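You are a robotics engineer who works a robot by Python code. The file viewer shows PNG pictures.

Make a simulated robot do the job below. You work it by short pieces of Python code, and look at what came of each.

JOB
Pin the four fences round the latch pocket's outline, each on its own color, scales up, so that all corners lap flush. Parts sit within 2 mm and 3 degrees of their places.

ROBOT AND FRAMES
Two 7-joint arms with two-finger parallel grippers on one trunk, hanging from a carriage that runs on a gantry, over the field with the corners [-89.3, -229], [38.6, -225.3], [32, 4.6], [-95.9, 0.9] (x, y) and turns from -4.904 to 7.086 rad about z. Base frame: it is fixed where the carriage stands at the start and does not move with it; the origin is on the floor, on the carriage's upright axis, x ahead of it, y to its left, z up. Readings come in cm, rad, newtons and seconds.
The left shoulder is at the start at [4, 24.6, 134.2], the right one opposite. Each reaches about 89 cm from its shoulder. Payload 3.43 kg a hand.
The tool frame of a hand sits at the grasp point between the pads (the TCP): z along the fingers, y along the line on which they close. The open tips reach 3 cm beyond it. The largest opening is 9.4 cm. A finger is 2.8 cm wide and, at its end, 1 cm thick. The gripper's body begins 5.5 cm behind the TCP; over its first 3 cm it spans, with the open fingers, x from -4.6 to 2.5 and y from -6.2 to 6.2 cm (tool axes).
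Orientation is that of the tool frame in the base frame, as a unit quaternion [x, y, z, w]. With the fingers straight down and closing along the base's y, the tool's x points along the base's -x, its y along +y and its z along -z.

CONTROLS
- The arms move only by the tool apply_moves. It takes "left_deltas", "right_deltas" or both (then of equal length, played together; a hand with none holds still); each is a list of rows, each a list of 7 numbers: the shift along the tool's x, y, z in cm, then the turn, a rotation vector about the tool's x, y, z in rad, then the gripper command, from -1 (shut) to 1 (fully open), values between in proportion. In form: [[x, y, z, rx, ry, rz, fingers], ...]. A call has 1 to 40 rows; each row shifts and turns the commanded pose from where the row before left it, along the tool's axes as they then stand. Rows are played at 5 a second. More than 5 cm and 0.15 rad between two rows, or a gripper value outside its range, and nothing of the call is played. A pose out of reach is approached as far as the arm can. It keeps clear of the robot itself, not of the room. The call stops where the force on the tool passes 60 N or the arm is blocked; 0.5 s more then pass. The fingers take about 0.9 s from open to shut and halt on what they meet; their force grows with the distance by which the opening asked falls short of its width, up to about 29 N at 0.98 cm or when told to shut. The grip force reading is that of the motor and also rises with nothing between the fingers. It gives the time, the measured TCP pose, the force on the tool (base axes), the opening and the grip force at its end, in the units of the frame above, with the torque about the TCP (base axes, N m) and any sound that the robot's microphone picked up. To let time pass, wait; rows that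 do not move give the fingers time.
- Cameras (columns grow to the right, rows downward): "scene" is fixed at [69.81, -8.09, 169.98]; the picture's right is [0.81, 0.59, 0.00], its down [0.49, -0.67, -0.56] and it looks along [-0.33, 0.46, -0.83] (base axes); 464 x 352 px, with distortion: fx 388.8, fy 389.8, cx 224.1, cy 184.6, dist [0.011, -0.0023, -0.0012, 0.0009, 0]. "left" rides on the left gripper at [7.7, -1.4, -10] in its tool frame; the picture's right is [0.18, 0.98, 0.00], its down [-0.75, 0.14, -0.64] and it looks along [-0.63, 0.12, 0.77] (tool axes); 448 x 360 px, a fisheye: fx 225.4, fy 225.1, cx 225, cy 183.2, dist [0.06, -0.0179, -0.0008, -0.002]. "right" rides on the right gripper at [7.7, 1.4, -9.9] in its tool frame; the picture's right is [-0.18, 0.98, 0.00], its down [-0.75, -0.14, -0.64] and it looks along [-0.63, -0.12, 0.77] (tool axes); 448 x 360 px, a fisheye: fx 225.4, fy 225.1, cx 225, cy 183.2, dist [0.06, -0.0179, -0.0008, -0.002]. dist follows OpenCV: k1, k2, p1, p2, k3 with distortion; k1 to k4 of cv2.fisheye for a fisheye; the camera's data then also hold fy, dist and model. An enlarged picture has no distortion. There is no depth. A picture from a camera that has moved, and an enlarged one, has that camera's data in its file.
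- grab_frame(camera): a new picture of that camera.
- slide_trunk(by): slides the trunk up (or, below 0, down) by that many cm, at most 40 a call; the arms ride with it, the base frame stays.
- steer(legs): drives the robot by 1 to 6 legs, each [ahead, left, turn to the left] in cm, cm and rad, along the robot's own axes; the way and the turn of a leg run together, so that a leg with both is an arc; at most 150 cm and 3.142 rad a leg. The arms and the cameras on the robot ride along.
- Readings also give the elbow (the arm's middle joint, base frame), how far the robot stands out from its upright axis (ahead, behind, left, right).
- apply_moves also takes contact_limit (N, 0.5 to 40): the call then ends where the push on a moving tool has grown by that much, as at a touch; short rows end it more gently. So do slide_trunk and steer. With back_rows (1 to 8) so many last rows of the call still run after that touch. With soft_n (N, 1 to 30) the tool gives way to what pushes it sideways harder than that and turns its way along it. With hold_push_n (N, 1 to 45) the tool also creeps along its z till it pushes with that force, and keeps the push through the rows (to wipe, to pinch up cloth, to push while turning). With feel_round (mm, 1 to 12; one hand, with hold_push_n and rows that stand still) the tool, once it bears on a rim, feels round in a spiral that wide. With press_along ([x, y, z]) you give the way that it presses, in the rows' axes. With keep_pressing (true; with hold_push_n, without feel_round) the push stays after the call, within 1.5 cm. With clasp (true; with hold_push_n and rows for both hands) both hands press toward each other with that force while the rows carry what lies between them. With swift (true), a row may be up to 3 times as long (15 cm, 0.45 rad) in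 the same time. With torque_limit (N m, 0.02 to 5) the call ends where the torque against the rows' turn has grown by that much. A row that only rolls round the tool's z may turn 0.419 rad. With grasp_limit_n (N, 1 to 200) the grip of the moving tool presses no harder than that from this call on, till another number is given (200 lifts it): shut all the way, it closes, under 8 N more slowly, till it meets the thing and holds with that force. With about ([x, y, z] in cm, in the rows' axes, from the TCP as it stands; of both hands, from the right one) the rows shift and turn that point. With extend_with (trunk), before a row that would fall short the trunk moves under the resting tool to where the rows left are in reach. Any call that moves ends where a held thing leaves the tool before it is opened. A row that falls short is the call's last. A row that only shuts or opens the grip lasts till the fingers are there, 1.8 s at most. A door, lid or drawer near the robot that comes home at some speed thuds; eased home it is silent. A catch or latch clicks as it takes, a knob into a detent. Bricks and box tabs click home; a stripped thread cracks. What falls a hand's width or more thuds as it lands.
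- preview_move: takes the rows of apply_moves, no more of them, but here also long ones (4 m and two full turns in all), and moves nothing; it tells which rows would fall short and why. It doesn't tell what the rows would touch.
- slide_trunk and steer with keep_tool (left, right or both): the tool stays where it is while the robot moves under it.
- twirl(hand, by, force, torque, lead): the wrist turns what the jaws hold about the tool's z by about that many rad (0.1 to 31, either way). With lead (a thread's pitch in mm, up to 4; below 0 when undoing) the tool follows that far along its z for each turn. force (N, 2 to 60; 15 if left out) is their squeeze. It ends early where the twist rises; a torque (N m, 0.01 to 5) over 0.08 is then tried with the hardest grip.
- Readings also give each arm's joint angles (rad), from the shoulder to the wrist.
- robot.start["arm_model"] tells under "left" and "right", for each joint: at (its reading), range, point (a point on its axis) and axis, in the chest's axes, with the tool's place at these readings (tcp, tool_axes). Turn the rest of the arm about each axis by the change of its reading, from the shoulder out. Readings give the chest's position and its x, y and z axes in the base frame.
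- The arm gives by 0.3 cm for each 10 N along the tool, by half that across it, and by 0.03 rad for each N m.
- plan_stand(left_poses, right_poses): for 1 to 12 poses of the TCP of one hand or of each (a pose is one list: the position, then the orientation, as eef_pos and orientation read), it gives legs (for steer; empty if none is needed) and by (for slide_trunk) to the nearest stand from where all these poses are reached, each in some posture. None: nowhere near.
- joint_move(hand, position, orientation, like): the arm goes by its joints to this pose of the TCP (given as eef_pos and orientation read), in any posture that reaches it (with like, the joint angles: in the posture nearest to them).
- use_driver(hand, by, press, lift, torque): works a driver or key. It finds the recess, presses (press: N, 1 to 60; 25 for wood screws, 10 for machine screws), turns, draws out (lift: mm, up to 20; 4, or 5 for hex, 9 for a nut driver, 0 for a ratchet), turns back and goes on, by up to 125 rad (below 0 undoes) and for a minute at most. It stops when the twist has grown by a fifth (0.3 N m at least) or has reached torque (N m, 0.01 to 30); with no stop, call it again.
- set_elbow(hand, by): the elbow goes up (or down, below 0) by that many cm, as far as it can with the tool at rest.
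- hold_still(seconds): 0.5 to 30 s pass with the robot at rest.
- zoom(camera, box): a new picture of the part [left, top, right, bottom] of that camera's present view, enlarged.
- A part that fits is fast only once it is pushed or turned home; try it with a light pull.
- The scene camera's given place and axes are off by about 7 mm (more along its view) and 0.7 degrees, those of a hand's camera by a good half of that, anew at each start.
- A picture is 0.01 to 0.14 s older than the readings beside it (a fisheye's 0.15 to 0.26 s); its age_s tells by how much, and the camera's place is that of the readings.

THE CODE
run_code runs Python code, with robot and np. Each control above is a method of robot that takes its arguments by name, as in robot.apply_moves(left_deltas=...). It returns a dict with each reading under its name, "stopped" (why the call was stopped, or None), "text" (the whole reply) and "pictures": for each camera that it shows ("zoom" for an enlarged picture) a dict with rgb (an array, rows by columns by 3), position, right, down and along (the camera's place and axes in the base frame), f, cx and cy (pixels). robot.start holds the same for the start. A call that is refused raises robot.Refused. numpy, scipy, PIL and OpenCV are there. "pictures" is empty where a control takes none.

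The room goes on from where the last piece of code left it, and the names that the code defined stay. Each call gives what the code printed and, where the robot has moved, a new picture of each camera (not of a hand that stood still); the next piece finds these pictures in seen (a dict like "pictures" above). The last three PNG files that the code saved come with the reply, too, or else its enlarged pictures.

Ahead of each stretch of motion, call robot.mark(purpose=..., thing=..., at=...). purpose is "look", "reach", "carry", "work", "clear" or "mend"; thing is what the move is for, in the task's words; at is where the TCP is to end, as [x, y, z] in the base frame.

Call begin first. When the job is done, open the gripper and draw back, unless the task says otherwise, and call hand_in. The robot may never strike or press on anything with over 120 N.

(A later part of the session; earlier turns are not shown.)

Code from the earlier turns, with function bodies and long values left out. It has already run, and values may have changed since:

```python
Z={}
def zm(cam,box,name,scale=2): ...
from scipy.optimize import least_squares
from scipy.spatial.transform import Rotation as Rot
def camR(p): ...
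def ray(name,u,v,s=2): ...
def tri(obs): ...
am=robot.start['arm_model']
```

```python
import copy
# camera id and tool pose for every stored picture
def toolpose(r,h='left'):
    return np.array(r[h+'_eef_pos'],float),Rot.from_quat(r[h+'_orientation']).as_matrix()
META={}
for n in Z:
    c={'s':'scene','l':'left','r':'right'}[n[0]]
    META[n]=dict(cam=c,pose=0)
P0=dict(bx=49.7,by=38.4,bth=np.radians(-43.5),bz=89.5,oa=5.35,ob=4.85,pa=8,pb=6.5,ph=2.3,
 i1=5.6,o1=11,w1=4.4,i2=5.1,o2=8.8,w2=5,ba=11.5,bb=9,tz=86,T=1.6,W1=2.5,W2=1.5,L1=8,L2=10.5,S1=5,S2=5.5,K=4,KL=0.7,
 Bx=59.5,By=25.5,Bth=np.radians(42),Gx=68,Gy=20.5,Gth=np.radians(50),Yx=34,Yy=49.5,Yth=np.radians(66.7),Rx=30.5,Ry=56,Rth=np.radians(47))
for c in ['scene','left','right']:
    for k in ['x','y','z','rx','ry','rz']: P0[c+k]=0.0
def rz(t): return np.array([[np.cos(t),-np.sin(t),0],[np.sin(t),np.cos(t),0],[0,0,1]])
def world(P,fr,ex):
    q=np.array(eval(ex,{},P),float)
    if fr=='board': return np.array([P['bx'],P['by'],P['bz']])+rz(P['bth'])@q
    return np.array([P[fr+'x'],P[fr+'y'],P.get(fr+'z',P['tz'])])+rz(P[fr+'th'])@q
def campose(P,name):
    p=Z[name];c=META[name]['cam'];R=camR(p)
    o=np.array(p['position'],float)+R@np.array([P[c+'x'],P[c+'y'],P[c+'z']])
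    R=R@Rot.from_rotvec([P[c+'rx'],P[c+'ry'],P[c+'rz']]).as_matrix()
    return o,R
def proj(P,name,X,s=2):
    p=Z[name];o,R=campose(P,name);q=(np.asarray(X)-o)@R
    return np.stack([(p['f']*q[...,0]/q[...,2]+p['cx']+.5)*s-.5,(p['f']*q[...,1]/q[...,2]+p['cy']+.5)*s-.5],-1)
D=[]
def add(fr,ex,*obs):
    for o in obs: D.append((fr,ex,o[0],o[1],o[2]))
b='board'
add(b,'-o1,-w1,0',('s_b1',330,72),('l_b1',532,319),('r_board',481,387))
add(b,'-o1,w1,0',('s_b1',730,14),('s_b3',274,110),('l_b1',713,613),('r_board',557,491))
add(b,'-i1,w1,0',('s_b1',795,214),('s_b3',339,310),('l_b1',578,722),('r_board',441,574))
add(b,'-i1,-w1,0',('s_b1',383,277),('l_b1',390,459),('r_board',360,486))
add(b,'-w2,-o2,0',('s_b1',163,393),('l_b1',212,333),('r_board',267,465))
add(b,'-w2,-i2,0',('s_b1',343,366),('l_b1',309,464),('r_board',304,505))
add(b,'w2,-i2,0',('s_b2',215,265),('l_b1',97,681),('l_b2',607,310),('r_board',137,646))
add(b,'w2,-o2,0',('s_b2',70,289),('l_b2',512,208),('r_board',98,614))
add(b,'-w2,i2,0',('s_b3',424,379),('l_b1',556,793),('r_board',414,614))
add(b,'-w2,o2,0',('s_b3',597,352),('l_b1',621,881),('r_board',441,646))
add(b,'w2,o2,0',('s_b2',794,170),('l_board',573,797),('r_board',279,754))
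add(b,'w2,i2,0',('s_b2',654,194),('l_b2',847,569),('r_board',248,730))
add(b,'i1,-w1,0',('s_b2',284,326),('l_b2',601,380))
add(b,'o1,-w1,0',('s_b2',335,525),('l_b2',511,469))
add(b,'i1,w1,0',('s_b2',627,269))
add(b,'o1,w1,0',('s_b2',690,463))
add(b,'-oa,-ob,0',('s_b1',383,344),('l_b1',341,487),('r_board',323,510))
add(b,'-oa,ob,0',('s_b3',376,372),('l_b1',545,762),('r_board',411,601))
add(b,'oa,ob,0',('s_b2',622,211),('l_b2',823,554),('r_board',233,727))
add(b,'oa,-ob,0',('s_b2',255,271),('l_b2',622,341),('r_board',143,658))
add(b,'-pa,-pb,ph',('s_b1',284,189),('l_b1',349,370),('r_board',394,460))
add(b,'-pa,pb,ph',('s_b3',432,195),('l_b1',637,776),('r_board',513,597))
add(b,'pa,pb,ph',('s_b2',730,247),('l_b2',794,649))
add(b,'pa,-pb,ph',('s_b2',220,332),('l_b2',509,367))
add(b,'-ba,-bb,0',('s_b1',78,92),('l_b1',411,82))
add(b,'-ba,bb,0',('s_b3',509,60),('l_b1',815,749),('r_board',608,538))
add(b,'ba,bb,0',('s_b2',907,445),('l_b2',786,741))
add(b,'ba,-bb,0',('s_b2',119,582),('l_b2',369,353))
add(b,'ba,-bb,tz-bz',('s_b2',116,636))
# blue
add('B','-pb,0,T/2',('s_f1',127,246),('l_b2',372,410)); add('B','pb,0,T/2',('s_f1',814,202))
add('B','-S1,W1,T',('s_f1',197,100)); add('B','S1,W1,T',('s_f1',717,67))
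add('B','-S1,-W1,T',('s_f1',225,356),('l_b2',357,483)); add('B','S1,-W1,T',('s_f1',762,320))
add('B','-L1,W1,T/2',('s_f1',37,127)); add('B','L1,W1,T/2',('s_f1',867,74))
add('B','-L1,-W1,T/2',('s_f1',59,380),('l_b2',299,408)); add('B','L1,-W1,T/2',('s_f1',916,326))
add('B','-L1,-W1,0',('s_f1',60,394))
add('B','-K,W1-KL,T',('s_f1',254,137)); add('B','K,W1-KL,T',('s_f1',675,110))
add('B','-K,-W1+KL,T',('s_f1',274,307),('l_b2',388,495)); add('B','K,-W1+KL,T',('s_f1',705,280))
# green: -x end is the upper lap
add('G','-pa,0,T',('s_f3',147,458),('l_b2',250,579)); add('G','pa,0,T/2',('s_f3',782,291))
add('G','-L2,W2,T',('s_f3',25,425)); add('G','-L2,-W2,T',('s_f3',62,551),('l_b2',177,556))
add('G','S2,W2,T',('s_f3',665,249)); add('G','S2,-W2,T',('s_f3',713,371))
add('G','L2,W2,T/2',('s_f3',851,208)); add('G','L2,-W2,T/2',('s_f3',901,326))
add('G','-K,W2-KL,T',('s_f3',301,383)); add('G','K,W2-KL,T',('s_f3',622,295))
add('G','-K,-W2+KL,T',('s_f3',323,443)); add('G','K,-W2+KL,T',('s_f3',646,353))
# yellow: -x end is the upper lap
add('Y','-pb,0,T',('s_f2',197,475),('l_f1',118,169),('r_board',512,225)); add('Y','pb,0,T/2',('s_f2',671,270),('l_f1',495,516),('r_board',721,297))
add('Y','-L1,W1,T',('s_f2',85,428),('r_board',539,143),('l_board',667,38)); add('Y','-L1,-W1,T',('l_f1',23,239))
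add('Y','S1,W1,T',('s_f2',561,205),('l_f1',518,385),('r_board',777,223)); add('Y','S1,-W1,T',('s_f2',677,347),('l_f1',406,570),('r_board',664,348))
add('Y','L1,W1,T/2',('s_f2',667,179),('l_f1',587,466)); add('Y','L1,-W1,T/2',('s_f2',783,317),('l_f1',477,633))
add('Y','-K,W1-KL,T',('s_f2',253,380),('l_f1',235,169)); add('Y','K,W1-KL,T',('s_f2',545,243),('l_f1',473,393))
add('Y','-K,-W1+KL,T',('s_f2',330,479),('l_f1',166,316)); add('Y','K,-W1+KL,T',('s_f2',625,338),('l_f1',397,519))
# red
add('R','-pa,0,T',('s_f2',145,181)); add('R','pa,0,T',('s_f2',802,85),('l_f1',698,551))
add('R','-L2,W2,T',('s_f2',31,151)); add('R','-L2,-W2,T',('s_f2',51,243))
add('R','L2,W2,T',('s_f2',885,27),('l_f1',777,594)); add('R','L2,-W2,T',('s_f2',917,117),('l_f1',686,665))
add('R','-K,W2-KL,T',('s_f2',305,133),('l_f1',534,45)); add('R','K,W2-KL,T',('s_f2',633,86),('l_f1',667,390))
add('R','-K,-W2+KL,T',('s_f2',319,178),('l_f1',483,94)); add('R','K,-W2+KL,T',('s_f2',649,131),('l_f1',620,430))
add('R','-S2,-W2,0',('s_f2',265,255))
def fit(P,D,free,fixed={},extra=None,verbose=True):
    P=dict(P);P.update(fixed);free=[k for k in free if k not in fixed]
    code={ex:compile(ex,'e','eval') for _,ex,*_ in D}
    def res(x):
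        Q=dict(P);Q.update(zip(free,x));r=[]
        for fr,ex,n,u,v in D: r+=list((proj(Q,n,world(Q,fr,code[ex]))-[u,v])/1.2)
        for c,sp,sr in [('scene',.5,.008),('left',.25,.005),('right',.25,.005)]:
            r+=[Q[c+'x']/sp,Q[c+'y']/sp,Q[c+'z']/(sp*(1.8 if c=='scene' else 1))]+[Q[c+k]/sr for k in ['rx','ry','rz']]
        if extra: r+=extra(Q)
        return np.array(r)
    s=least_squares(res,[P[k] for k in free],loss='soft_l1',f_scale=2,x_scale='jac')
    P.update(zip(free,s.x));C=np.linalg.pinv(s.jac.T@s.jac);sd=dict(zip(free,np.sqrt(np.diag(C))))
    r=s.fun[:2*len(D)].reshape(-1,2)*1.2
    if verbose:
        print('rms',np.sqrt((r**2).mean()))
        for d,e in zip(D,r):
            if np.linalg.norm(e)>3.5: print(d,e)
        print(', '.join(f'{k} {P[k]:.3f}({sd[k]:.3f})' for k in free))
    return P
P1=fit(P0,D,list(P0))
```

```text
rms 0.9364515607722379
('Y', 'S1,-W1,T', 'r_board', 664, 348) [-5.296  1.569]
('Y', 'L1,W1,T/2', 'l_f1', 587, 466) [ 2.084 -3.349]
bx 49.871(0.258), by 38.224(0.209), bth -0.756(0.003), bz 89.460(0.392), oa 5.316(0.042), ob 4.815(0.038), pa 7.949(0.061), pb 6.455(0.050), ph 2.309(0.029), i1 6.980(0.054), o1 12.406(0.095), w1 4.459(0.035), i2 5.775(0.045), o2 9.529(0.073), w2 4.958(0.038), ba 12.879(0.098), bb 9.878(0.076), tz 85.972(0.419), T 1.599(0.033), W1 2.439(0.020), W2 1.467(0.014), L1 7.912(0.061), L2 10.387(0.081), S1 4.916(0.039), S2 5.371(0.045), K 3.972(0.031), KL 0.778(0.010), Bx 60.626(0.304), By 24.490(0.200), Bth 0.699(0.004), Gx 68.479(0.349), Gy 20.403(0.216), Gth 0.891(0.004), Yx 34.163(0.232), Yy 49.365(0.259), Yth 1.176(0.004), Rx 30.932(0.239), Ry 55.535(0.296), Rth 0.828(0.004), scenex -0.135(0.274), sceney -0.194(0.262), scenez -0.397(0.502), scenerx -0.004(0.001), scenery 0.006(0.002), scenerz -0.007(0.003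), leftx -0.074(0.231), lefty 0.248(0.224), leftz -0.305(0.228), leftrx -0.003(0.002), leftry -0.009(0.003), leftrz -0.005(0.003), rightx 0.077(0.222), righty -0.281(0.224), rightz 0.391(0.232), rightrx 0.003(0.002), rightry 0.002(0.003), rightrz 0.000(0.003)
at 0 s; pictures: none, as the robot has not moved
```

```python
P1=fit(P1,D,list(P0),fixed=dict(pa=8.,pb=6.5,K=4.))
zm('scene',[20,135,140,235],'s_rh'); META['s_rh']=dict(cam='scene')
zm('scene',[235,0,355,100],'s_lh'); META['s_lh']=dict(cam='scene')
zm('left',[50,90,380,300],'l_fing'); META['l_fing']=dict(cam='left')
```

```text
rms 0.9374959141547661
('Y', 'S1,-W1,T', 'r_board', 664, 348) [-5.281  1.567]
('Y', 'L1,W1,T/2', 'l_f1', 587, 466) [ 2.064 -3.351]
bx 49.989(0.223), by 38.312(0.184), bth -0.756(0.003), bz 89.181(0.228), oa 5.350(0.013), ob 4.847(0.012), ph 2.325(0.024), i1 7.026(0.014), o1 12.487(0.016), w1 4.489(0.008), i2 5.813(0.012), o2 9.592(0.013), w2 4.991(0.010), ba 12.963(0.018), bb 9.943(0.014), tz 85.664(0.230), T 1.610(0.031), W1 2.455(0.006), W2 1.477(0.008), L1 7.966(0.010), L2 10.457(0.013), S1 4.950(0.011), S2 5.408(0.020), KL 0.784(0.008), Bx 60.813(0.219), By 24.487(0.198), Bth 0.699(0.004), Gx 68.719(0.220), Gy 20.372(0.211), Gth 0.891(0.004), Yx 34.180(0.234), Yy 49.530(0.179), Yth 1.176(0.003), Rx 30.928(0.242), Ry 55.742(0.181), Rth 0.828(0.004), scenex -0.086(0.267), sceney -0.087(0.222), scenez -0.791(0.228), scenerx -0.004(0.001), scenery 0.006(0.002), scenerz -0.007(0.003), leftx 0.045(0.183), lefty 0.289(0.230), leftz -0.283(0.223), leftrx -0.004(0.002), leftry -0.009(0.003), leftrz -0.005(0.003), rightx -0.029(0.183), righty -0.321(0.229), rightz 0.388(0.229), rightrx 0.003(0.002), rightry 0.002(0.003), rightrz 0.000(0.003)
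s_rh 3.55 times; it has an f, cx and cy of its own 1381.6 743.4 175.6 (354, 464, 3)
s_lh 3.57 times; it has an f, cx and cy of its own 1387.5 -20.1 654.3 (354, 464, 3)
l_fing 1.03 times; it has an f, cx and cy of its own 231.9 243.6 204.6 (448, 448, 3)
at 0 s; pictures: s_rh.png, s_lh.png, l_fing.png
```

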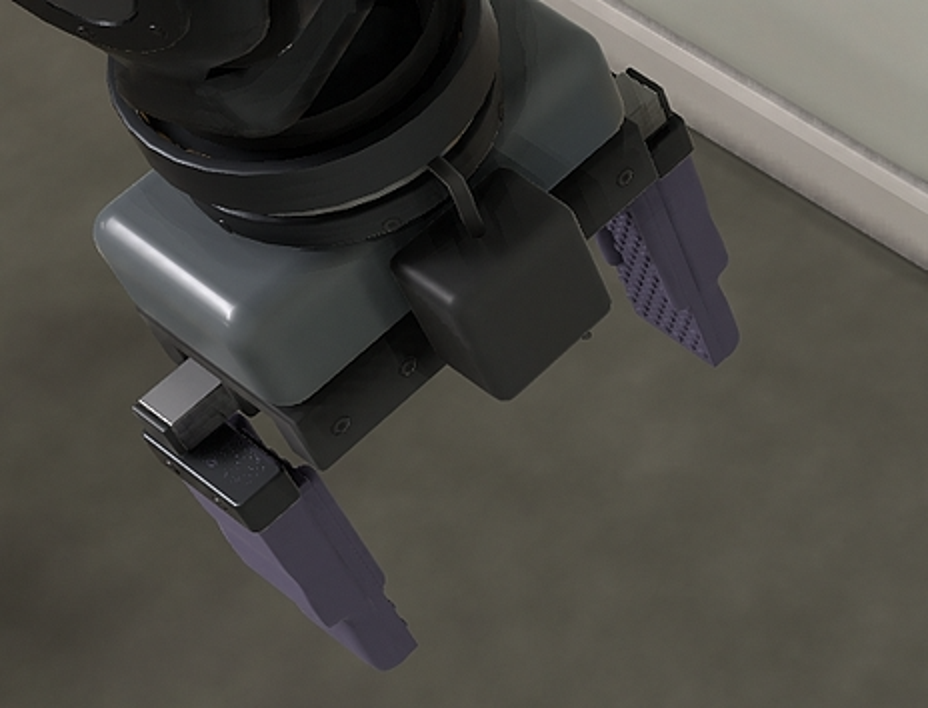

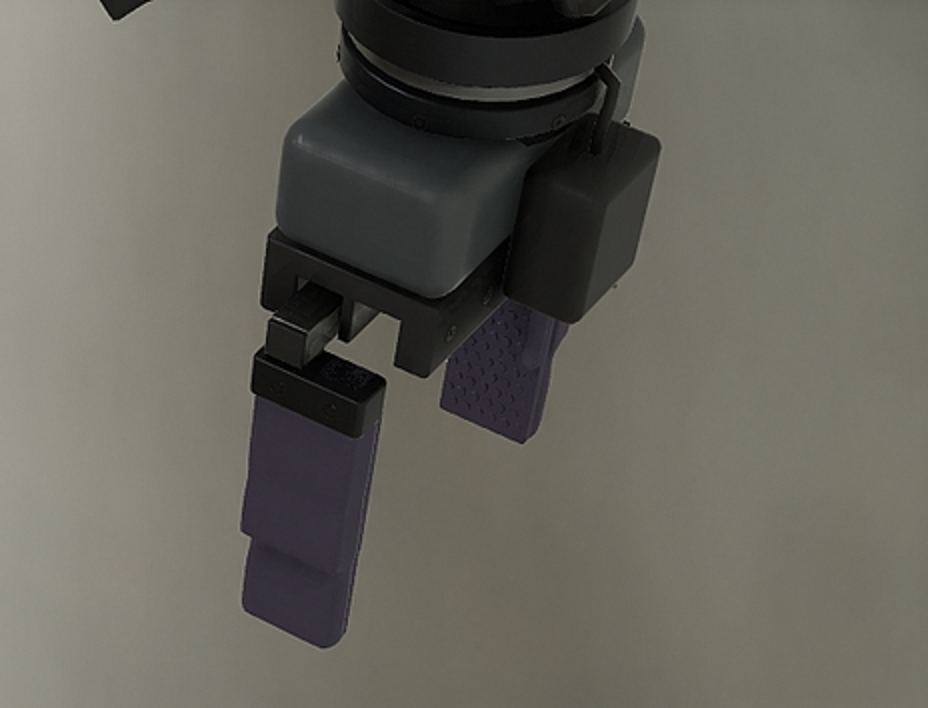

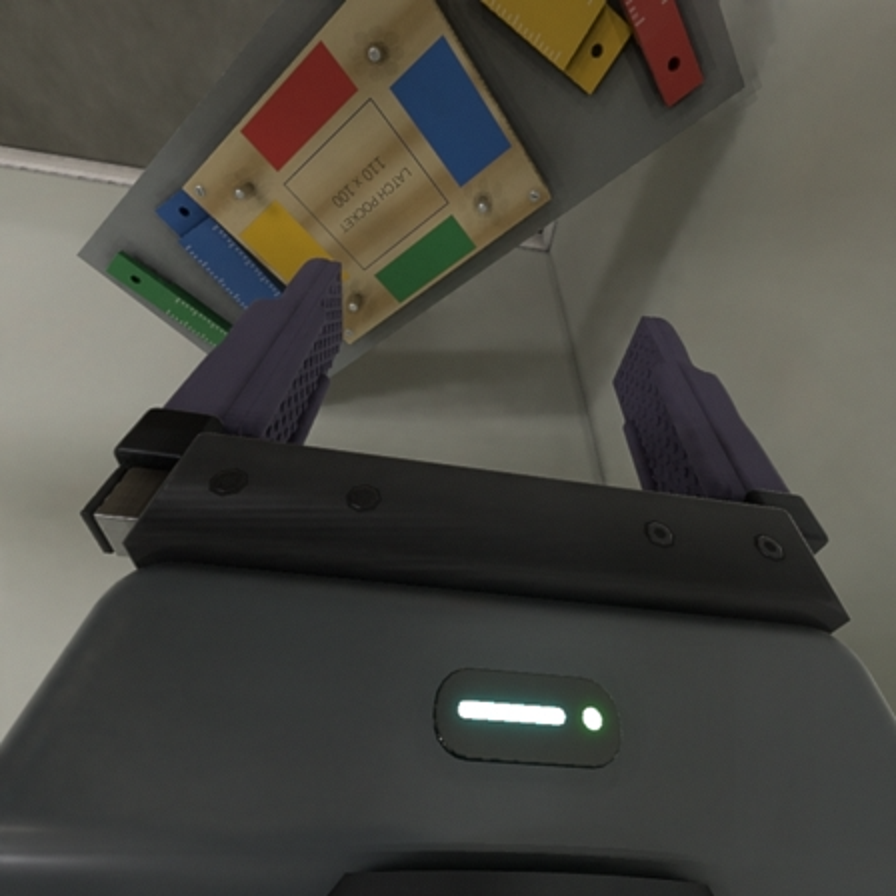

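```python
def cray(P,name,u,v,s=2):
    p=Z[name];o,R=campose(P,name)
    d=R@np.array([((u+.5)/s-.5-p['cx'])/p['f'],((v+.5)/s-.5-p['cy'])/p['f'],1.]);return o,d/np.linalg.norm(d)
def hit(P,name,u,v,p0,n,s=2):
    o,d=cray(P,name,u,v,s);return o+d*((np.array(p0)-o)@n)/(d@n)
tl,Rl=toolpose(robot.start,'left');tr,Rr=toolpose(robot.start,'right')
for uv in [(342,263),(308,262),(283,295),(252,302),(165,408),(642,317),(670,323),(692,366),(716,374)]:
    X=hit(P1,'l_fing',*uv,tl+Rl[:,0]*1.4,Rl[:,0]);print('lf',uv,Rl.T@(X-tl))
for uv in [(716,367),(738,345),(718,280),(728,262),(693,155),(417,645),(385,670),(335,625),(315,625)]:
    X=hit(P1,'s_rh',*uv,tr-Rr[:,0]*1.4,Rr[:,0]);print('rh',uv,Rr.T@(X-tr))
for uv in [(523,444),(441,408)]:
    X=hit(P1,'s_lh',*uv,tl+Rl[:,1]*4.7,Rl[:,1]);print('lh',uv,Rl.T@(X-tl))
up=np.array([0,0,1.])
for n,uv in [('s_rh',(928,270)),('s_rh',(700,140)),('l_b2',(0,262)),('l_b2',(275,302)),('l_b1',(785,840)),('l_board',(812,678))]:
    print('floor',hit(P1,n,*uv,[0,0,0],up))
for n,uv in [('s_top',(12,188)),('s_top',(822,80)),('l_b2',(104,518)),('s_f3',(928,502))]:
    print('table',hit(P1,n,*uv,[0,0,P1['tz']],up))
def toB(P,X): return rz(P['bth']).T@(np.array(X)-[P['bx'],P['by'],P['bz']])
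for f,L,W in [('B','L1','W1'),('G','L2','W2'),('Y','L1','W1'),('R','L2','W2')]:
    print(f,[toB(P1,world(P1,f,f'{a}{L},{c}{W},0'))[:2] for a in '-+' for c in '-+'])
```

```text
lf (342, 263) [ 1.4   -4.588  3.341]
lf (308, 262) [ 1.4   -5.5    3.005]
lf (283, 295) [ 1.4   -5.496  0.85 ]
lf (252, 302) [ 1.4   -6.05   0.254]
lf (165, 408) [ 1.4   -5.998 -3.881]
lf (642, 317) [1.4   5.084 3.295]
lf (670, 323) [1.4   6.038 3.22 ]
lf (692, 366) [1.4   5.938 0.723]
lf (716, 374) [1.4   6.594 0.504]
rh (716, 367) [-1.4    4.841  3.144]
rh (738, 345) [-1.4    5.613  3.097]
rh (718, 280) [-1.4    5.738  0.486]
rh (728, 262) [-1.4    6.156  0.216]
rh (693, 155) [-1.4    6.277 -3.784]
rh (417, 645) [-1.4  -4.73  3.11]
rh (385, 670) [-1.4   -5.622  2.965]
rh (335, 625) [-1.4   -5.946  0.345]
rh (315, 625) [-1.4   -6.285 -0.159]
lh (523, 444) [-1.312  4.7    3.013]
lh (441, 408) [1.359 4.7   3.035]
floor [-35.406  66.529   0.   ]
floor [-58.29   65.232   0.   ]
floor [ 83.777 -63.971   0.   ]
floor [ 82.512 -37.003   0.   ]
floor [79.333 68.645  0.   ]
floor [79.199 69.269  0.   ]
table [18.637 49.402 85.664]
table [36.722 68.6   85.664]
table [62.92   7.652 85.664]
table [78.824 24.534 85.664]
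B [array([ 18.874, -10.836]), array([ 13.996, -10.267]), array([20.719,  4.988]), array([15.842,  5.557])]
G [array([ 28.196, -10.529]), array([ 25.25 , -10.752]), array([26.617, 10.326]), array([23.672, 10.103])]
Y [array([-14.092,  -9.264]), array([-18.687, -10.996]), array([-19.712,   5.643]), array([-24.307,   3.911])]
R [array([-24.218, -10.823]), array([-27.171, -10.86 ]), array([-24.48 ,  10.089]), array([-27.434,  10.052])]
at 0 s; pictures: none, as the robot has not moved
```

```python
R0=np.diag([-1.,1,-1])
def Ry(psi): return rz(np.radians(psi))@R0
def rows_between(poses,start):
    p,R=start;out=[]
    for q,Q,g in poses:
        out.append([*(R.T@(np.array(q)-p)),*Rot.from_matrix(R.T@Q).as_rotvec(),g]);p,R=np.array(q,float),Q
    return [[float(x) for x in r] for r in out]
A=am['left']
def fk(q,chest=np.array([-0.03,0.04,134.14])):
    R=np.eye(3);t=np.zeros(3);pts=[]
    for i in range(7):
        ax=np.array(A['axis'][i]);ax/=np.linalg.norm(ax);pt=np.array(A['point'][i])
        pts.append(R@pt+t+chest)
        Ri=Rot.from_rotvec(ax*(q[i]-A['at'][i])).as_matrix()
        t=t+R@(pt-Ri@pt);R=R@Ri
    return R@np.array(A['tcp'])+t+chest,R@np.array(A['tool_axes']).T,pts
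rng=np.array(A['range'])
def ik_fam(p,psi,chest=np.array([-0.03,0.04,134.14])):
    out=[]
    for q2 in np.arange(0.2,2.5,0.3):
        def res(x):
            q=[x[0],q2,*x[1:]];a,R,_=fk(q,chest)
            return np.r_[a-p,30*Rot.from_matrix(R.T@Ry(psi)).as_rotvec()]
        best=None
        for x0 in [[-0.3,0.3,1.5,-1,0.5,0],[0.5,-0.5,1.2,-1,0.,0],[1.2,0.5,1.2,-1,0.,0]]:
            s=least_squares(res,x0,bounds=(np.r_[rng[[0,2,3,4,5],0],-7],np.r_[rng[[0,2,3,4,5],1],7]))
            if s.cost<1e-3: best=s;break
        if best is not None:
            q=np.r_[best.x[0],q2,best.x[1:]];q[6]=(q[6]+np.pi)%(2*np.pi)-np.pi;out.append((q,fk(q,chest)[2][3]))
    return out
tg={k:world(P1,'board',e) for k,e in dict(B='-pa,0,0',G='0,pb,0',Y='pa,0,0',R='0,-pb,0').items()}
for k in 'BGYR':
    for nm,p in [('pick',world(P1,k,'0,0,3.3')),('put',tg[k]+[0,0,3.3])]:
        print(k,nm,p)
        for q,e in ik_fam(p,-117): print('    ',q,e)
```

```text
B pick [60.813 24.487 88.964]
     [ 0.872  0.2   -0.249  0.668 -1.395 -1.248 -0.644] [ 31.443  30.632 114.986]
B put [44.167 43.798 92.481]
     [ 0.798  1.1   -0.97   1.561 -1.452 -0.321 -0.132] [ 17.844  53.679 123.061]
     [-1.139  2.3    0.316  1.707 -0.628  0.173  0.294] [ 26.366  49.275 141.199]
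G pick [68.719 20.372 88.964]
G put [54.447 43.042 92.481]
Y pick [34.18  49.53  88.964]
     [ 0.548  1.4   -1.019  1.761 -1.139 -0.228 -0.207] [  9.73   57.589 127.833]
     [-1.056  2.     0.172  1.825 -0.631  0.002  0.06 ] [ 18.179  55.241 138.636]
     [-1.04   2.3   -0.13   1.848 -0.267  0.077  0.262] [ 24.742  50.192 142.739]
Y put [55.812 32.825 92.481]
R pick [30.928 55.742 88.964]
     [-0.287  1.1    0.191  1.618 -1.465 -0.456 -0.562] [  2.717  55.119 119.04 ]
     [-0.307  1.4   -0.121  1.682 -1.158 -0.208 -0.42 ] [  5.075  57.978 127.359]
     [-0.928  1.7    0.207  1.732 -0.843 -0.03  -0.247] [  9.805  58.171 134.691]
     [-0.881  2.    -0.147  1.77  -0.48   0.092 -0.037] [ 16.489  55.654 140.461]
     [-1.014  2.3   -0.349  1.787 -0.081  0.145  0.196] [ 23.999  50.636 143.162]
R put [45.532 33.581 92.481]
at 0 s; pictures: none, as the robot has not moved
```

```python
PSI=dict(B=(40,46.7),G=(51,-43.3),Y=(-112.6,46.7),R=(47.4,-43.3))
poses=[]
for k in 'BGYR':
    poses.append((world(P1,k,'0,0,3.3'),PSI[k][0]));poses.append((tg[k]+[0,0,3.3],PSI[k][1]))
lp=[[*map(float,p),*map(float,Rot.from_matrix(Ry(s)).as_quat())] for p,s in poses]
r=robot.plan_stand(left_poses=lp);print(r['text'])
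def track(stand,way,q0):
    x,y,h,dz=stand;q=np.array(q0,float);out=[]
    ch=np.array([0,0,134.14+dz]);mid=rng.mean(1);half=(rng[:,1]-rng[:,0])/2
    for p,psi in way:
        pl=rz(-h)@(np.array(p)-[x,y,0]);Rt=rz(-h)@Ry(psi);qp=q.copy()
        def res(q):
            a,R,_=fk(q,ch);return np.r_[(a-pl)*3,100*Rot.from_matrix(R.T@Rt).as_rotvec(),0.3*(q-qp),0.3*((q-mid)/half)**6]
        s=least_squares(res,q,bounds=(rng[:,0],rng[:,1]),max_nfev=30);q=s.x
        out.append((q.copy(),np.linalg.norm(s.fun[:3])/3,np.linalg.norm(s.fun[3:6])/100,rz(h)@fk(q,ch)[2][3]+[x,y,0]))
    return out
def dense(keys,n=4):
    w=[];idx=[]
    for (p0,s0),(p1,s1) in zip(keys[:-1],keys[1:]):
        for t in np.linspace(0,1,n+1)[1:]: w.append((p0+(p1-p0)*t,s0+(s1-s0)*t))
        idx.append(len(w)-1)
    return w,idx
for stand in [(14,0,0,0),(14,3,0.15,0),(18,3,0,0)]:
    keys=[(rz(stand[2])@np.array([44.1,48.2,122.7])+[stand[0],stand[1],0],np.degrees(stand[2]))]+poses
    w,idx=dense(keys);o=track(stand,w,A['at']);print(stand)
    for i in idx: print('  ',o[i][0],round(o[i][1],2),round(o[i][2],3),o[i][3])
```

```text
legs: [[15.0, 0.0, 0.0]]
by: 0.0
(14, 0, 0, 0)
   [-1.152  2.333  0.466  1.885 -0.593  0.082  3.002] 9.61 0.26 [ 41.423  48.164 141.512]
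   [-0.93   1.782  0.281  2.087 -0.925 -0.193  2.964] 0.0 0.0 [ 26.157  57.564 136.474]
   [-1.152  2.396  0.575  1.704 -0.686  0.254  3.002] 15.33 0.409 [ 42.85   46.361 142.332]
   [-1.042  2.345  0.137  1.85  -0.499  0.117  1.658] 0.0 0.0 [ 40.273  48.544 143.566]
   [-0.691  2.039 -0.544  2.121 -0.266 -0.176  0.064] 0.0 0.0 [ 28.875  55.586 143.093]
   [-1.152  2.075  0.537  1.935 -0.781  0.007  3.002] 5.49 0.174 [ 35.309  53.516 138.906]
   [-1.032  0.937  0.745  1.92  -1.322 -0.417  2.191] 0.0 0.0 [  3.435  53.179 122.758]
   [ 0.622  1.21  -1.009  2.145 -1.434 -0.435  1.628] 0.0 0.0 [ 27.761  55.381 123.381]
(14, 3, 0.15, 0)
   [-1.152  2.566  0.532  1.838 -0.567  0.168  3.002] 12.48 0.322 [ 39.244  49.029 143.585]
   [-1.152  2.051  0.486  2.054 -0.813 -0.117  3.002] 1.69 0.055 [ 26.308  59.46  138.509]
   [-1.152  2.566  0.648  1.705 -0.666  0.277  3.002] 18.76 0.456 [ 39.349  48.79  143.836]
   [-1.152  2.566  0.317  1.789 -0.521  0.159  1.735] 0.4 0.005 [ 38.977  49.508 143.198]
   [-0.976  2.119 -0.075  2.125 -0.438 -0.206  0.159] 0.0 0.0 [ 25.958  59.069 141.342]
   [-1.152  2.335  0.553  1.894 -0.692  0.11   3.002] 8.21 0.248 [ 34.106  54.522 141.726]
   [-0.627  1.886 -0.36   2.037 -0.546 -0.145  2.681] 0.01 0.0 [ 17.241  61.306 140.083]
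   [-1.152  2.566  0.41   2.147 -0.597 -0.122  1.954] 0.83 0.011 [ 39.104  49.296 143.352]
(18, 3, 0, 0)
   [-1.152  2.273  0.44   2.017 -0.544 -0.033  3.002] 10.12 0.294 [ 44.066  52.623 140.869]
   [-1.012  1.652  0.388  2.224 -1.026 -0.327  3.002] 0.01 0.0 [ 26.864  61.288 133.771]
   [-1.152  2.303  0.544  1.862 -0.599  0.117  3.002] 15.51 0.45 [ 44.882  51.724 141.4  ]
   [-1.014  2.307  0.142  2.008 -0.533 -0.011  1.702] 0.0 0.0 [ 43.212  52.434 143.711]
   [-0.672  2.02  -0.637  2.236 -0.207 -0.305  0.032] 0.0 0.0 [ 32.083  58.941 142.778]
   [ 0.605  1.023 -0.884  1.897 -1.466 -0.453  3.002] 2.61 0.083 [ 34.827  55.279 119.049]
   [ 0.001  1.913 -1.248  2.125 -0.311 -0.186  2.569] 0.0 0.0 [ 22.977  60.528 142.708]
   [ 0.776  1.224 -1.268  2.286 -1.381 -0.485  1.789] 0.0 0.0 [ 32.685  58.467 124.57 ]
at 0 s; pictures: scene
```

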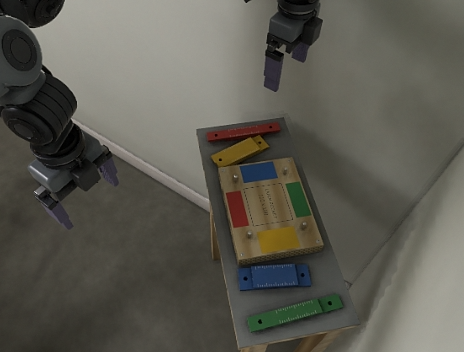

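```python
import time
t0=time.time()
for stand in [(17,-20,0,0),(20,-15,0,0),(15,-15,-0.3,0),(20,-22,0,0),(12,-18,-0.25,0),(22,-28,0.1,0)]:
    keys=[(rz(stand[2])@np.array([44.1,48.2,122.7])+[stand[0],stand[1],0],np.degrees(stand[2]))]+poses
    w,idx=dense(keys,3);o=track(stand,w,A['at']);print(stand,keys[0],time.time()-t0)
    for i in idx: print('  ',o[i][0],round(o[i][1],2),round(o[i][2],3),o[i][3])
```

```text
(17, -20, 0, 0) (array([ 61.1,  28.2, 122.7]), np.float64(0.0)) 2.7398762702941895
   [-1.152  2.293  0.239  1.705 -0.523  0.155  3.002] 1.95 0.03 [ 43.191  29.558 140.695]
   [-0.434  1.913 -0.545  1.677 -0.553  0.219  2.593] 0.0 0.0 [ 27.56   37.078 141.936]
   [-1.152  2.238  0.43   1.621 -0.67   0.224  3.002] 7.76 0.162 [ 42.236  30.428 140.485]
   [-1.007  2.241 -0.25   1.483 -0.217  0.424  1.385] 0.0 0.0 [ 39.893  31.646 142.503]
   [-0.753  2.005 -0.801  1.585  0.031  0.298 -0.088] 0.0 0.0 [ 30.926  36.302 141.559]
   [ 0.469  1.288 -0.679  1.567 -1.376 -0.251  2.513] 0.0 0.0 [ 28.291  36.603 125.126]
   [ 0.192  1.759 -1.351  1.339 -0.445  0.396  2.261] 0.0 0.0 [ 21.027  38.468 137.545]
   [ 0.219  1.671 -0.828  1.905 -0.963 -0.095  1.067] 0.0 0.0 [ 22.824  38.556 135.659]
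(20, -15, 0, 0) (array([ 64.1,  33.2, 122.7]), np.float64(0.0)) 4.710307359695435
   [-1.152  2.209  0.33   1.857 -0.61   0.025  3.002] 2.53 0.057 [ 44.372  36.233 139.974]
   [-0.344  1.974 -0.694  1.891 -0.469  0.095  2.682] 0.0 0.0 [ 30.121  41.565 144.107]
   [-1.152  2.183  0.467  1.748 -0.681  0.138  3.002] 8.25 0.208 [ 43.965  36.54  139.974]
   [-0.885  2.229 -0.29   1.708 -0.272  0.266  1.394] 0.0 0.0 [ 41.386  36.962 144.506]
   [-0.7    2.048 -0.905  1.785  0.088  0.146 -0.093] 0.0 0.0 [ 34.095  40.836 143.136]
   [ 0.358  1.333 -0.645  1.797 -1.35  -0.279  2.697] 0.0 0.0 [ 29.775  42.095 125.814]
   [ 0.191  1.857 -1.463  1.582 -0.306  0.271  2.346] 0.0 0.0 [ 23.073  42.994 140.671]
   [ 0.206  1.711 -0.882  2.095 -0.908 -0.192  1.196] 0.0 0.0 [ 25.46   43.501 136.838]
(15, -15, -0.3, 0) (array([ 71.374,  18.015, 122.7  ]), np.float64(-17.188733853924695)) 7.574991464614868
   [-0.119  1.336 -0.259  1.759 -1.238 -0.299  2.723] 0.0 0.0 [ 37.66   38.055 125.191]
   [ 0.177  2.009 -1.45   1.867 -0.289  0.148  2.695] 0.0 0.0 [ 33.962  38.396 145.58 ]
   [ 0.725  1.223 -1.05   1.52  -1.264 -0.243  2.947] 0.0 0.0 [ 45.276  33.769 124.605]
   [ 0.464  1.826 -1.31   1.655 -0.728  0.165  1.056] 0.0 0.0 [ 34.29   39.915 139.523]
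   [ 0.177  1.924 -1.821  1.725  0.059  0.194 -0.169] 0.0 0.0 [ 33.572  39.389 142.755]
   [ 0.813  1.748 -1.456  1.868 -0.928 -0.057  2.795] 0.0 0.0 [ 34.333  40.269 136.389]
   [ 0.829  1.99  -2.26   1.508 -0.188  0.34   2.368] 0.0 0.0 [ 26.081  40.758 140.501]
   [ 0.57   1.962 -1.532  2.102 -0.61  -0.107  1.208] 0.0 0.0 [ 30.623  39.963 142.653]
(20, -22, 0, 0) (array([ 64.1,  26.2, 122.7]), np.float64(0.0)) 10.112448453903198
   [-1.152  2.277  0.176  1.723 -0.483  0.132  3.002] 0.41 0.006 [ 45.71   28.043 140.437]
   [-0.379  1.945 -0.709  1.674 -0.443  0.254  2.577] 0.0 0.0 [ 30.078  34.896 143.007]
   [-1.152  2.188  0.408  1.653 -0.669  0.185  3.002] 6.1 0.129 [ 43.996  29.532 139.902]
   [-0.952  2.195 -0.335  1.498 -0.195  0.417  1.331] 0.0 0.0 [ 41.161  30.705 142.744]
   [-0.741  1.975 -0.891  1.537  0.104  0.328 -0.11 ] 0.0 0.0 [ 32.924  34.724 140.997]
   [ 0.267  1.382 -0.552  1.625 -1.301 -0.197  2.49 ] 0.0 0.0 [ 28.666  35.587 127.161]
   [ 0.096  1.761 -1.384  1.28  -0.314  0.467  2.289] 0.0 0.0 [ 24.245  36.465 137.571]
   [-0.036  1.82  -0.767  1.936 -0.738 -0.019  1.075] 0.0 0.0 [ 26.472  35.986 140.299]
(12, -18, -0.25, 0) (array([ 66.654,  17.791, 122.7  ]), np.float64(-14.32394487827058)) 12.982964277267456
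   [-1.126  1.994  0.256  1.669 -0.657  0.101  2.966] 0.0 0.0 [ 43.597  30.877 137.717]
   [-0.11   1.969 -1.137  1.721 -0.3    0.252  2.73 ] 0.0 0.0 [ 32.34   35.578 144.454]
   [ 0.791  1.089 -0.994  1.272 -1.335 -0.275  2.759] 0.0 0.0 [ 42.665  29.313 122.685]
   [ 0.609  1.667 -1.249  1.423 -0.948  0.166  0.889] 0.0 0.0 [ 30.99   37.656 134.954]
   [ 0.325  1.894 -1.73   1.601 -0.181  0.277 -0.246] 0.0 0.0 [ 27.263  37.673 141.412]
   [ 0.837  1.623 -1.37   1.675 -1.038 -0.018  2.687] 0.0 0.0 [ 31.715  37.455 133.725]
   [ 0.782  1.889 -2.11   1.373 -0.286  0.414  2.363] 0.0 0.0 [ 23.53   38.539 138.717]
   [ 0.61   1.869 -1.426  1.954 -0.748 -0.035  1.156] 0.0 0.0 [ 26.672  38.02  140.134]
(22, -28, 0.1, 0) (array([ 61.068,  24.362, 122.7  ]), np.float64(5.729577951308233)) 15.679492235183716
   [-1.152  2.43   0.025  1.63  -0.296  0.252  3.002] 0.99 0.009 [ 45.954  21.316 141.743]
   [-0.66   1.887 -0.333  1.437 -0.575  0.362  2.409] 0.0 0.0 [ 28.439  30.063 139.892]
   [-1.152  2.309  0.335  1.584 -0.59   0.257  3.002] 5.91 0.098 [ 43.699  23.407 141.026]
   [-1.129  2.223 -0.186  1.269 -0.198  0.56   1.258] 0.0 0.0 [ 40.18   25.981 139.963]
   [-0.854  1.893 -0.59   1.286 -0.112  0.493 -0.28 ] 0.0 0.0 [ 28.775  30.267 138.153]
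   [ 0.513  1.272 -0.68   1.399 -1.381 -0.23   2.261] 0.0 0.0 [ 28.232  29.328 125.012]
   [ 0.229  1.49  -1.039  0.77  -0.89   0.482  1.723] 0.0 0.0 [ 22.928  30.555 129.234]
   [ 0.268  1.652 -0.855  1.728 -0.98  -0.009  0.824] 0.0 0.0 [ 21.988  30.868 135.077]
at 0 s; pictures: none, as the robot has not moved
```

```python
zm('left',[115,100,175,170],'l_t1'); META['l_t1']=dict(cam='left')
zm('left',[272,128,337,200],'l_t2'); META['l_t2']=dict(cam='left')
zm('scene',[250,35,327,94],'s_lt'); META['s_lt']=dict(cam='scene')
```

```text
l_t1 5.62 times; it has an f, cx and cy of its own 1266.5 712.0 523.4 (448, 448, 3)
l_t2 5.70 times; it has an f, cx and cy of its own 1284.5 -261.1 344.9 (448, 448, 3)
s_lt 6.04 times; it has an f, cx and cy of its own 2348.2 -155.7 898.4 (354, 464, 3)
at 0 s; pictures: l_t1.png, l_t2.png, s_lt.png
```

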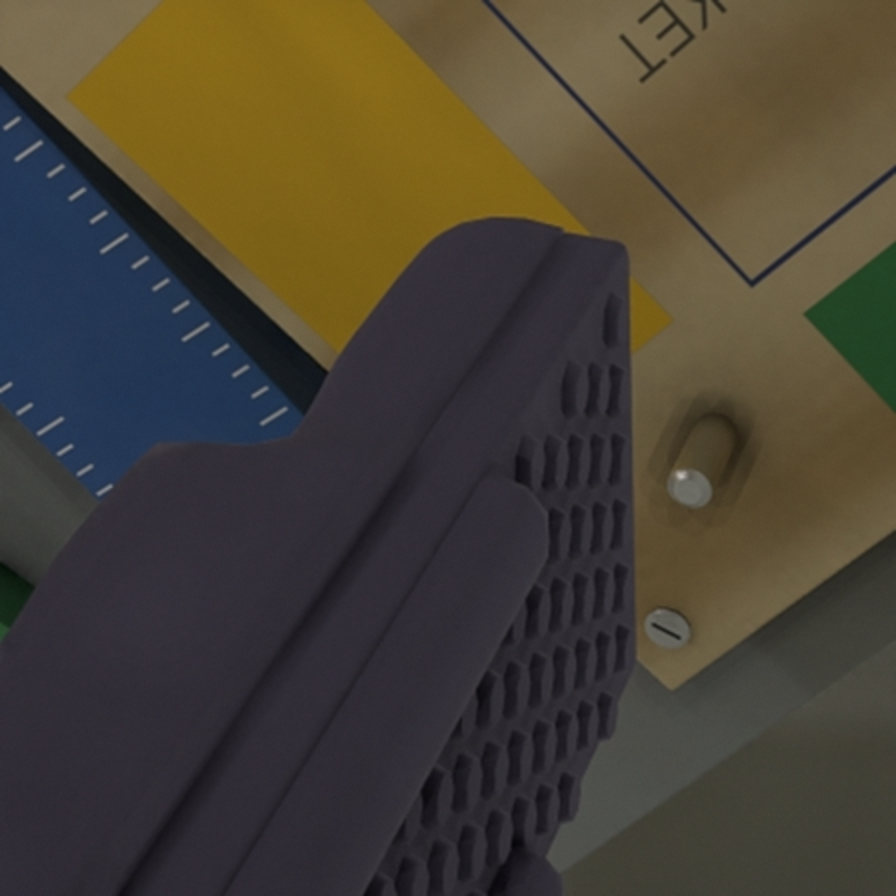

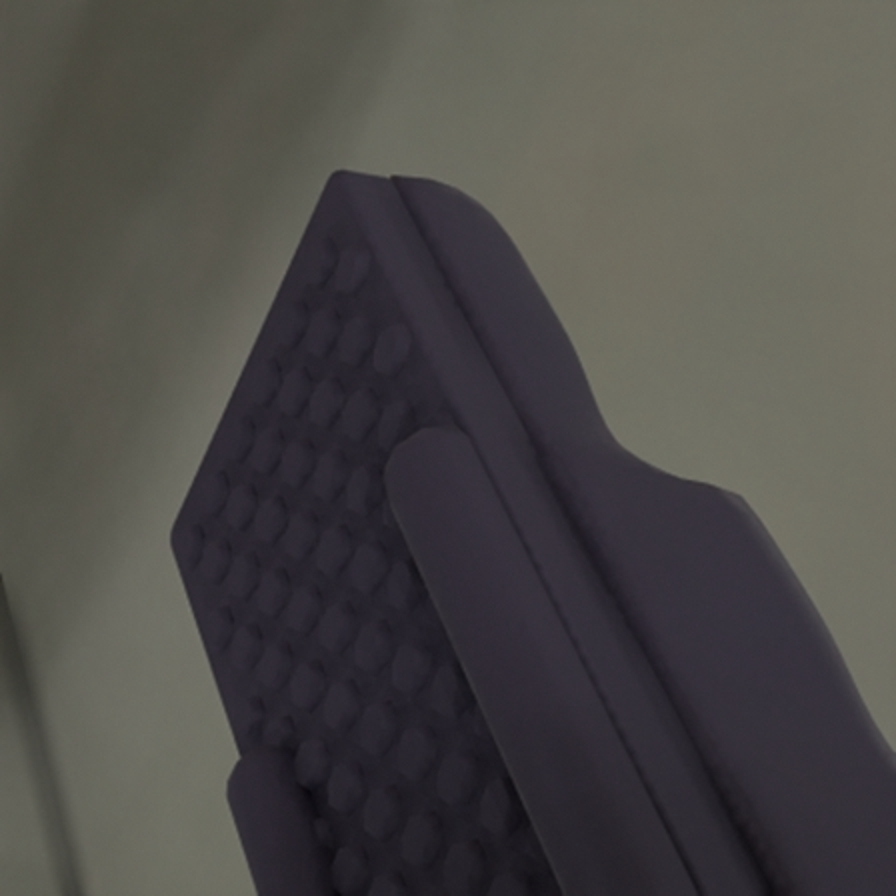

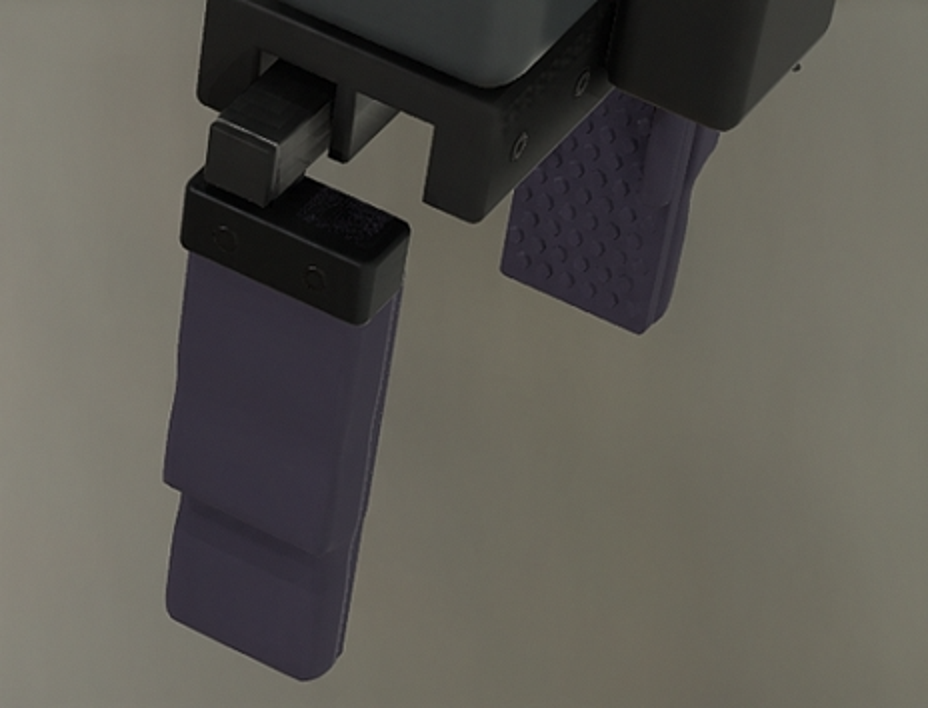

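```python
STOPS={0:(tl,Rl,9.39)}
MR0=Rl.T@camR(Z['l_board']);MP0=np.array([7.7,-1.4,-10.])
for n in META: META[n]['stop']=0
def tp(P,k):
    p,R,_=STOPS[k];g=lambda s:P.get(f't{k}{s}',0.)
    return p+[g('x'),g('y'),g('z')],Rot.from_rotvec([g('rx'),g('ry'),g('rz')]).as_matrix()@R
def campose(P,name):
    p=Z[name];c=META[name]['cam']
    dr=Rot.from_rotvec([P[c+'rx'],P[c+'ry'],P[c+'rz']]).as_matrix();dp=np.array([P[c+'x'],P[c+'y'],P[c+'z']])
    if c=='left':
        t,R=tp(P,META[name]['stop']);return t+R@(MP0+dp),R@MR0@dr
    R=camR(p);return np.array(p['position'],float)+R@dp,R@dr
def frame(P,fr):
    if fr=='board': return np.array([P['bx'],P['by'],P['bz']]),rz(P['bth'])
    if fr[0]=='t': return tp(P,int(fr[1:]))
    if fr[0]=='h':   # 'hB3': fence B in the hand at stop 3; frame: fence bottom centre
        f=fr[:2];t,R=tp(P,int(fr[2:]))
        Rf=np.diag([P[f+'s'],-P[f+'s'],-1.])@Rot.from_rotvec([P[f+'rx'],P[f+'ry'],P[f+'rz']]).as_matrix()
        return t+R@np.array([P[f+'x'],P[f+'y'],P[f+'z']]),R@Rf
    return np.array([P[fr+'x'],P[fr+'y'],P.get(fr+'z',P['tz'])]),rz(P[fr+'th'])
def world(P,fr,ex):
    o,R=frame(P,fr);return o+R@np.array(eval(ex,{},P),float)
def fit(P,D,free,fixed={},extra=None,verbose=True,show=None):
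    P=dict(P);P.update(fixed);free=[k for k in free if k not in fixed]
    code={ex:compile(ex,'e','eval') for _,ex,*_ in D}
    frs={d[0] for d in D};ns={d[2] for d in D}
    sig=np.array([[d[5] if len(d)>5 else 1.2] for d in D]);uv=np.array([d[3:5] for d in D],float)
    K=np.array([[Z[d[2]][k] for k in ('f','cx','cy')] for d in D])
    def res(x):
        Q=dict(P);Q.update(zip(free,x));F={f:frame(Q,f) for f in frs};C={n:campose(Q,n) for n in ns}
        q=np.array([(F[d[0]][0]+F[d[0]][1]@np.array(eval(code[d[1]],{},Q),float)-C[d[2]][0])@C[d[2]][1] for d in D])
        r=list(((((K[:,:1]*q[:,:2]/q[:,2:]+K[:,1:]+.5)*2-.5)-uv)/sig).ravel())
        for c,sp,sr in [('scene',.5,.008),('left',.25,.005),('right',.25,.005)]:
            r+=[Q[c+'x']/sp,Q[c+'y']/sp,Q[c+'z']/(sp*(1.8 if c=='scene' else 1))]+[Q[c+k]/sr for k in ['rx','ry','rz']]
        for k in STOPS: r+=[Q.get(f't{k}{s}',0)/.07 for s in 'xyz']+[Q.get(f't{k}r{s}',0)/.002 for s in 'xyz']
        r+=[(Q['fx']-1.38)/.05,(Q['fy']-.06)/.07,(Q['fz']-3.02)/.05]
        if extra: r+=extra(Q)
        return np.array(r)
    s=least_squares(res,[P[k] for k in free],loss='soft_l1',f_scale=2,x_scale='jac',max_nfev=25)
    P.update(zip(free,s.x));C=np.linalg.pinv(s.jac.T@s.jac);sd=dict(zip(free,np.sqrt(np.diag(C))))
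    r=s.fun[:2*len(D)].reshape(-1,2)
    if verbose:
        print('rms/sigma',np.sqrt((r**2).mean()))
        for d,e,g in zip(D,r,sig):
            if np.linalg.norm(e)>3: print(d,e*g)
        print(', '.join(f'{k} {P[k]:.3f}({sd[k]:.3f})' for k in free if show is None or k.startswith(show)))
    return P
def add(fr,ex,*obs):
    for o in obs: D.append((fr,ex,*o))
add('t0','fx,-4.7-fy,fz',('l_t1',628,243,3));add('t0','-fx,-4.7-fy,fz',('l_t1',636,675,5))
add('t0','fx,4.7+fy,fz',('l_t2',334,169,3),('s_lt',500,270,2));add('t0','-fx,4.7+fy,fz',('l_t2',170,541,3),('s_lt',641,335,2))
add(b,'oa,ob,0',('l_t1',752,284));add(b,'o1,w1,0',('l_t1',672,320));add(b,'o1,-w1,0',('l_t1',66,98));add(b,'w2,i2,0',('l_t1',803,315));add(b,'pa,pb,ph',('l_t1',688,490));add(b,'ba,bb,0',('l_t1',674,690))
P2=dict(P1,fx=1.38,fy=.06,fz=3.02)
def newstop(P,k):
    for s in ['x','y','z','rx','ry','rz']: P[f't{k}{s}']=0.
newstop(P2,0)
FIX=dict(pa=8.,pb=6.5,K=4.)
P2=fit(P2,D,list(P2),fixed=FIX)
```

```text
rms/sigma 11.483120033115195
('Y', 'S1,-W1,T', 'r_board', 664, 348) [-5.378  1.508]
('Y', 'L1,W1,T/2', 'l_f1', 587, 466) [ 2.18  -3.315]
('board', 'o1,w1,0', 'l_t1', 672, 320) [-195.967  158.359]
bx 50.133(0.080), by 38.140(0.082), bth -0.757(0.002), bz 89.388(0.096), oa 5.351(0.012), ob 4.848(0.011), ph 2.329(0.022), i1 7.020(0.013), o1 12.474(0.016), w1 4.489(0.008), i2 5.813(0.011), o2 9.590(0.013), w2 4.992(0.009), ba 12.948(0.017), bb 9.950(0.013), tz 85.850(0.105), T 1.613(0.031), W1 2.455(0.006), W2 1.477(0.008), L1 7.967(0.010), L2 10.458(0.013), S1 4.951(0.011), S2 5.410(0.020), KL 0.784(0.008), Bx 60.935(0.095), By 24.318(0.098), Bth 0.698(0.003), Gx 68.839(0.102), Gy 20.194(0.110), Gth 0.889(0.003), Yx 34.346(0.080), Yy 49.371(0.083), Yth 1.174(0.003), Rx 31.103(0.083), Ry 55.582(0.087),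 Rth 0.827(0.003), scenex -0.136(0.173), sceney -0.159(0.116), scenez -1.070(0.114), scenerx -0.006(0.001), scenery 0.007(0.002), scenerz -0.005(0.002), leftx 0.048(0.047), lefty -0.001(0.043), leftz -0.477(0.070), leftrx -0.005(0.002), leftry -0.007(0.003), leftrz -0.002(0.002), rightx -0.131(0.114), righty -0.149(0.147), rightz 0.323(0.145), rightrx 0.002(0.002), rightry 0.001(0.002), rightrz 0.001(0.002), fx 1.387(0.012), fy 0.086(0.021), fz 3.025(0.049), t0x -0.001(0.068), t0y 0.013(0.068), t0z 0.017(0.069), t0rx -0.001(0.002), t0ry -0.001(0.002), t0rz -0.000(0.002)
at 0 s; pictures: none, as the robot has not moved
```

```python
D=[d if not(d[2]=='l_t1' and d[1]=='o1,w1,0') else (d[0],'i1,w1,0',*d[2:]) for d in D]
P2=fit(P2,D,list(P2),fixed=FIX,show=('b','B','tz','left'))
robot.mark(purpose='reach',thing='blue fence',at=[61.1,28.2,122.7])
r=robot.steer(legs=[[17,-20,0]]);print(r['text'])
```

```text
rms/sigma 0.8106791945165553
('Y', 'S1,-W1,T', 'r_board', 664, 348) [-5.404  1.478]
('Y', 'L1,W1,T/2', 'l_f1', 587, 466) [ 2.169 -3.295]
bx 50.111(0.080), by 38.133(0.082), bth -0.757(0.002), bz 89.376(0.096), ba 12.946(0.017), bb 9.949(0.013), tz 85.830(0.104), Bx 60.911(0.095), By 24.310(0.098), Bth 0.697(0.003), leftx 0.027(0.046), lefty 0.004(0.043), leftz -0.470(0.070), leftrx -0.004(0.002), leftry -0.008(0.003), leftrz -0.002(0.002)
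t: 2.0
left_eef_pos: [60.82, 28.63, 122.72]
left_orientation: [0.0, 1.0, 0.0, 0.0]
left_wrist_force: [0.4, -0.3, -0.7]
left_wrist_torque: [0.02, -0.02, 0.02]
left_gripper_width: 9.39
left_gripper_force: 0.0
left_joint angles: [-0.379, 2.238, 0.293, 1.73, -1.29, 0.576, 2.042]
left_elbow: [31.79, 31.22, 153.03]
right_eef_pos: [48.21, -13.18, 117.37]
right_orientation: [0.0, 1.0, 0.0, 0.0]
right_wrist_force: [0.6, 0.3, 0.0]
right_wrist_torque: [-0.02, 0.02, 0.01]
right_gripper_width: 9.4
right_gripper_force: 0.0
right_joint angles: [1.915, 0.019, -1.553, 1.953, -1.459, 0.326, -2.759]
right_elbow: [52.83, -41.8, 145.63]
trunk travel left (down, up): [-57.5, 20.6]
robot x, y, heading: [16.89, -19.68, -0.0]
stands out: [49.3, 9.4, 58.7, 30.6]
chest position: [16.88, -19.65, 134.22]
chest axes: [[1.0, 0.0, -0.0002], [0.0, 1.0, 0.0001], [0.0002, -0.0001, 1.0]]
at 2 s; pictures: scene, right, left
```

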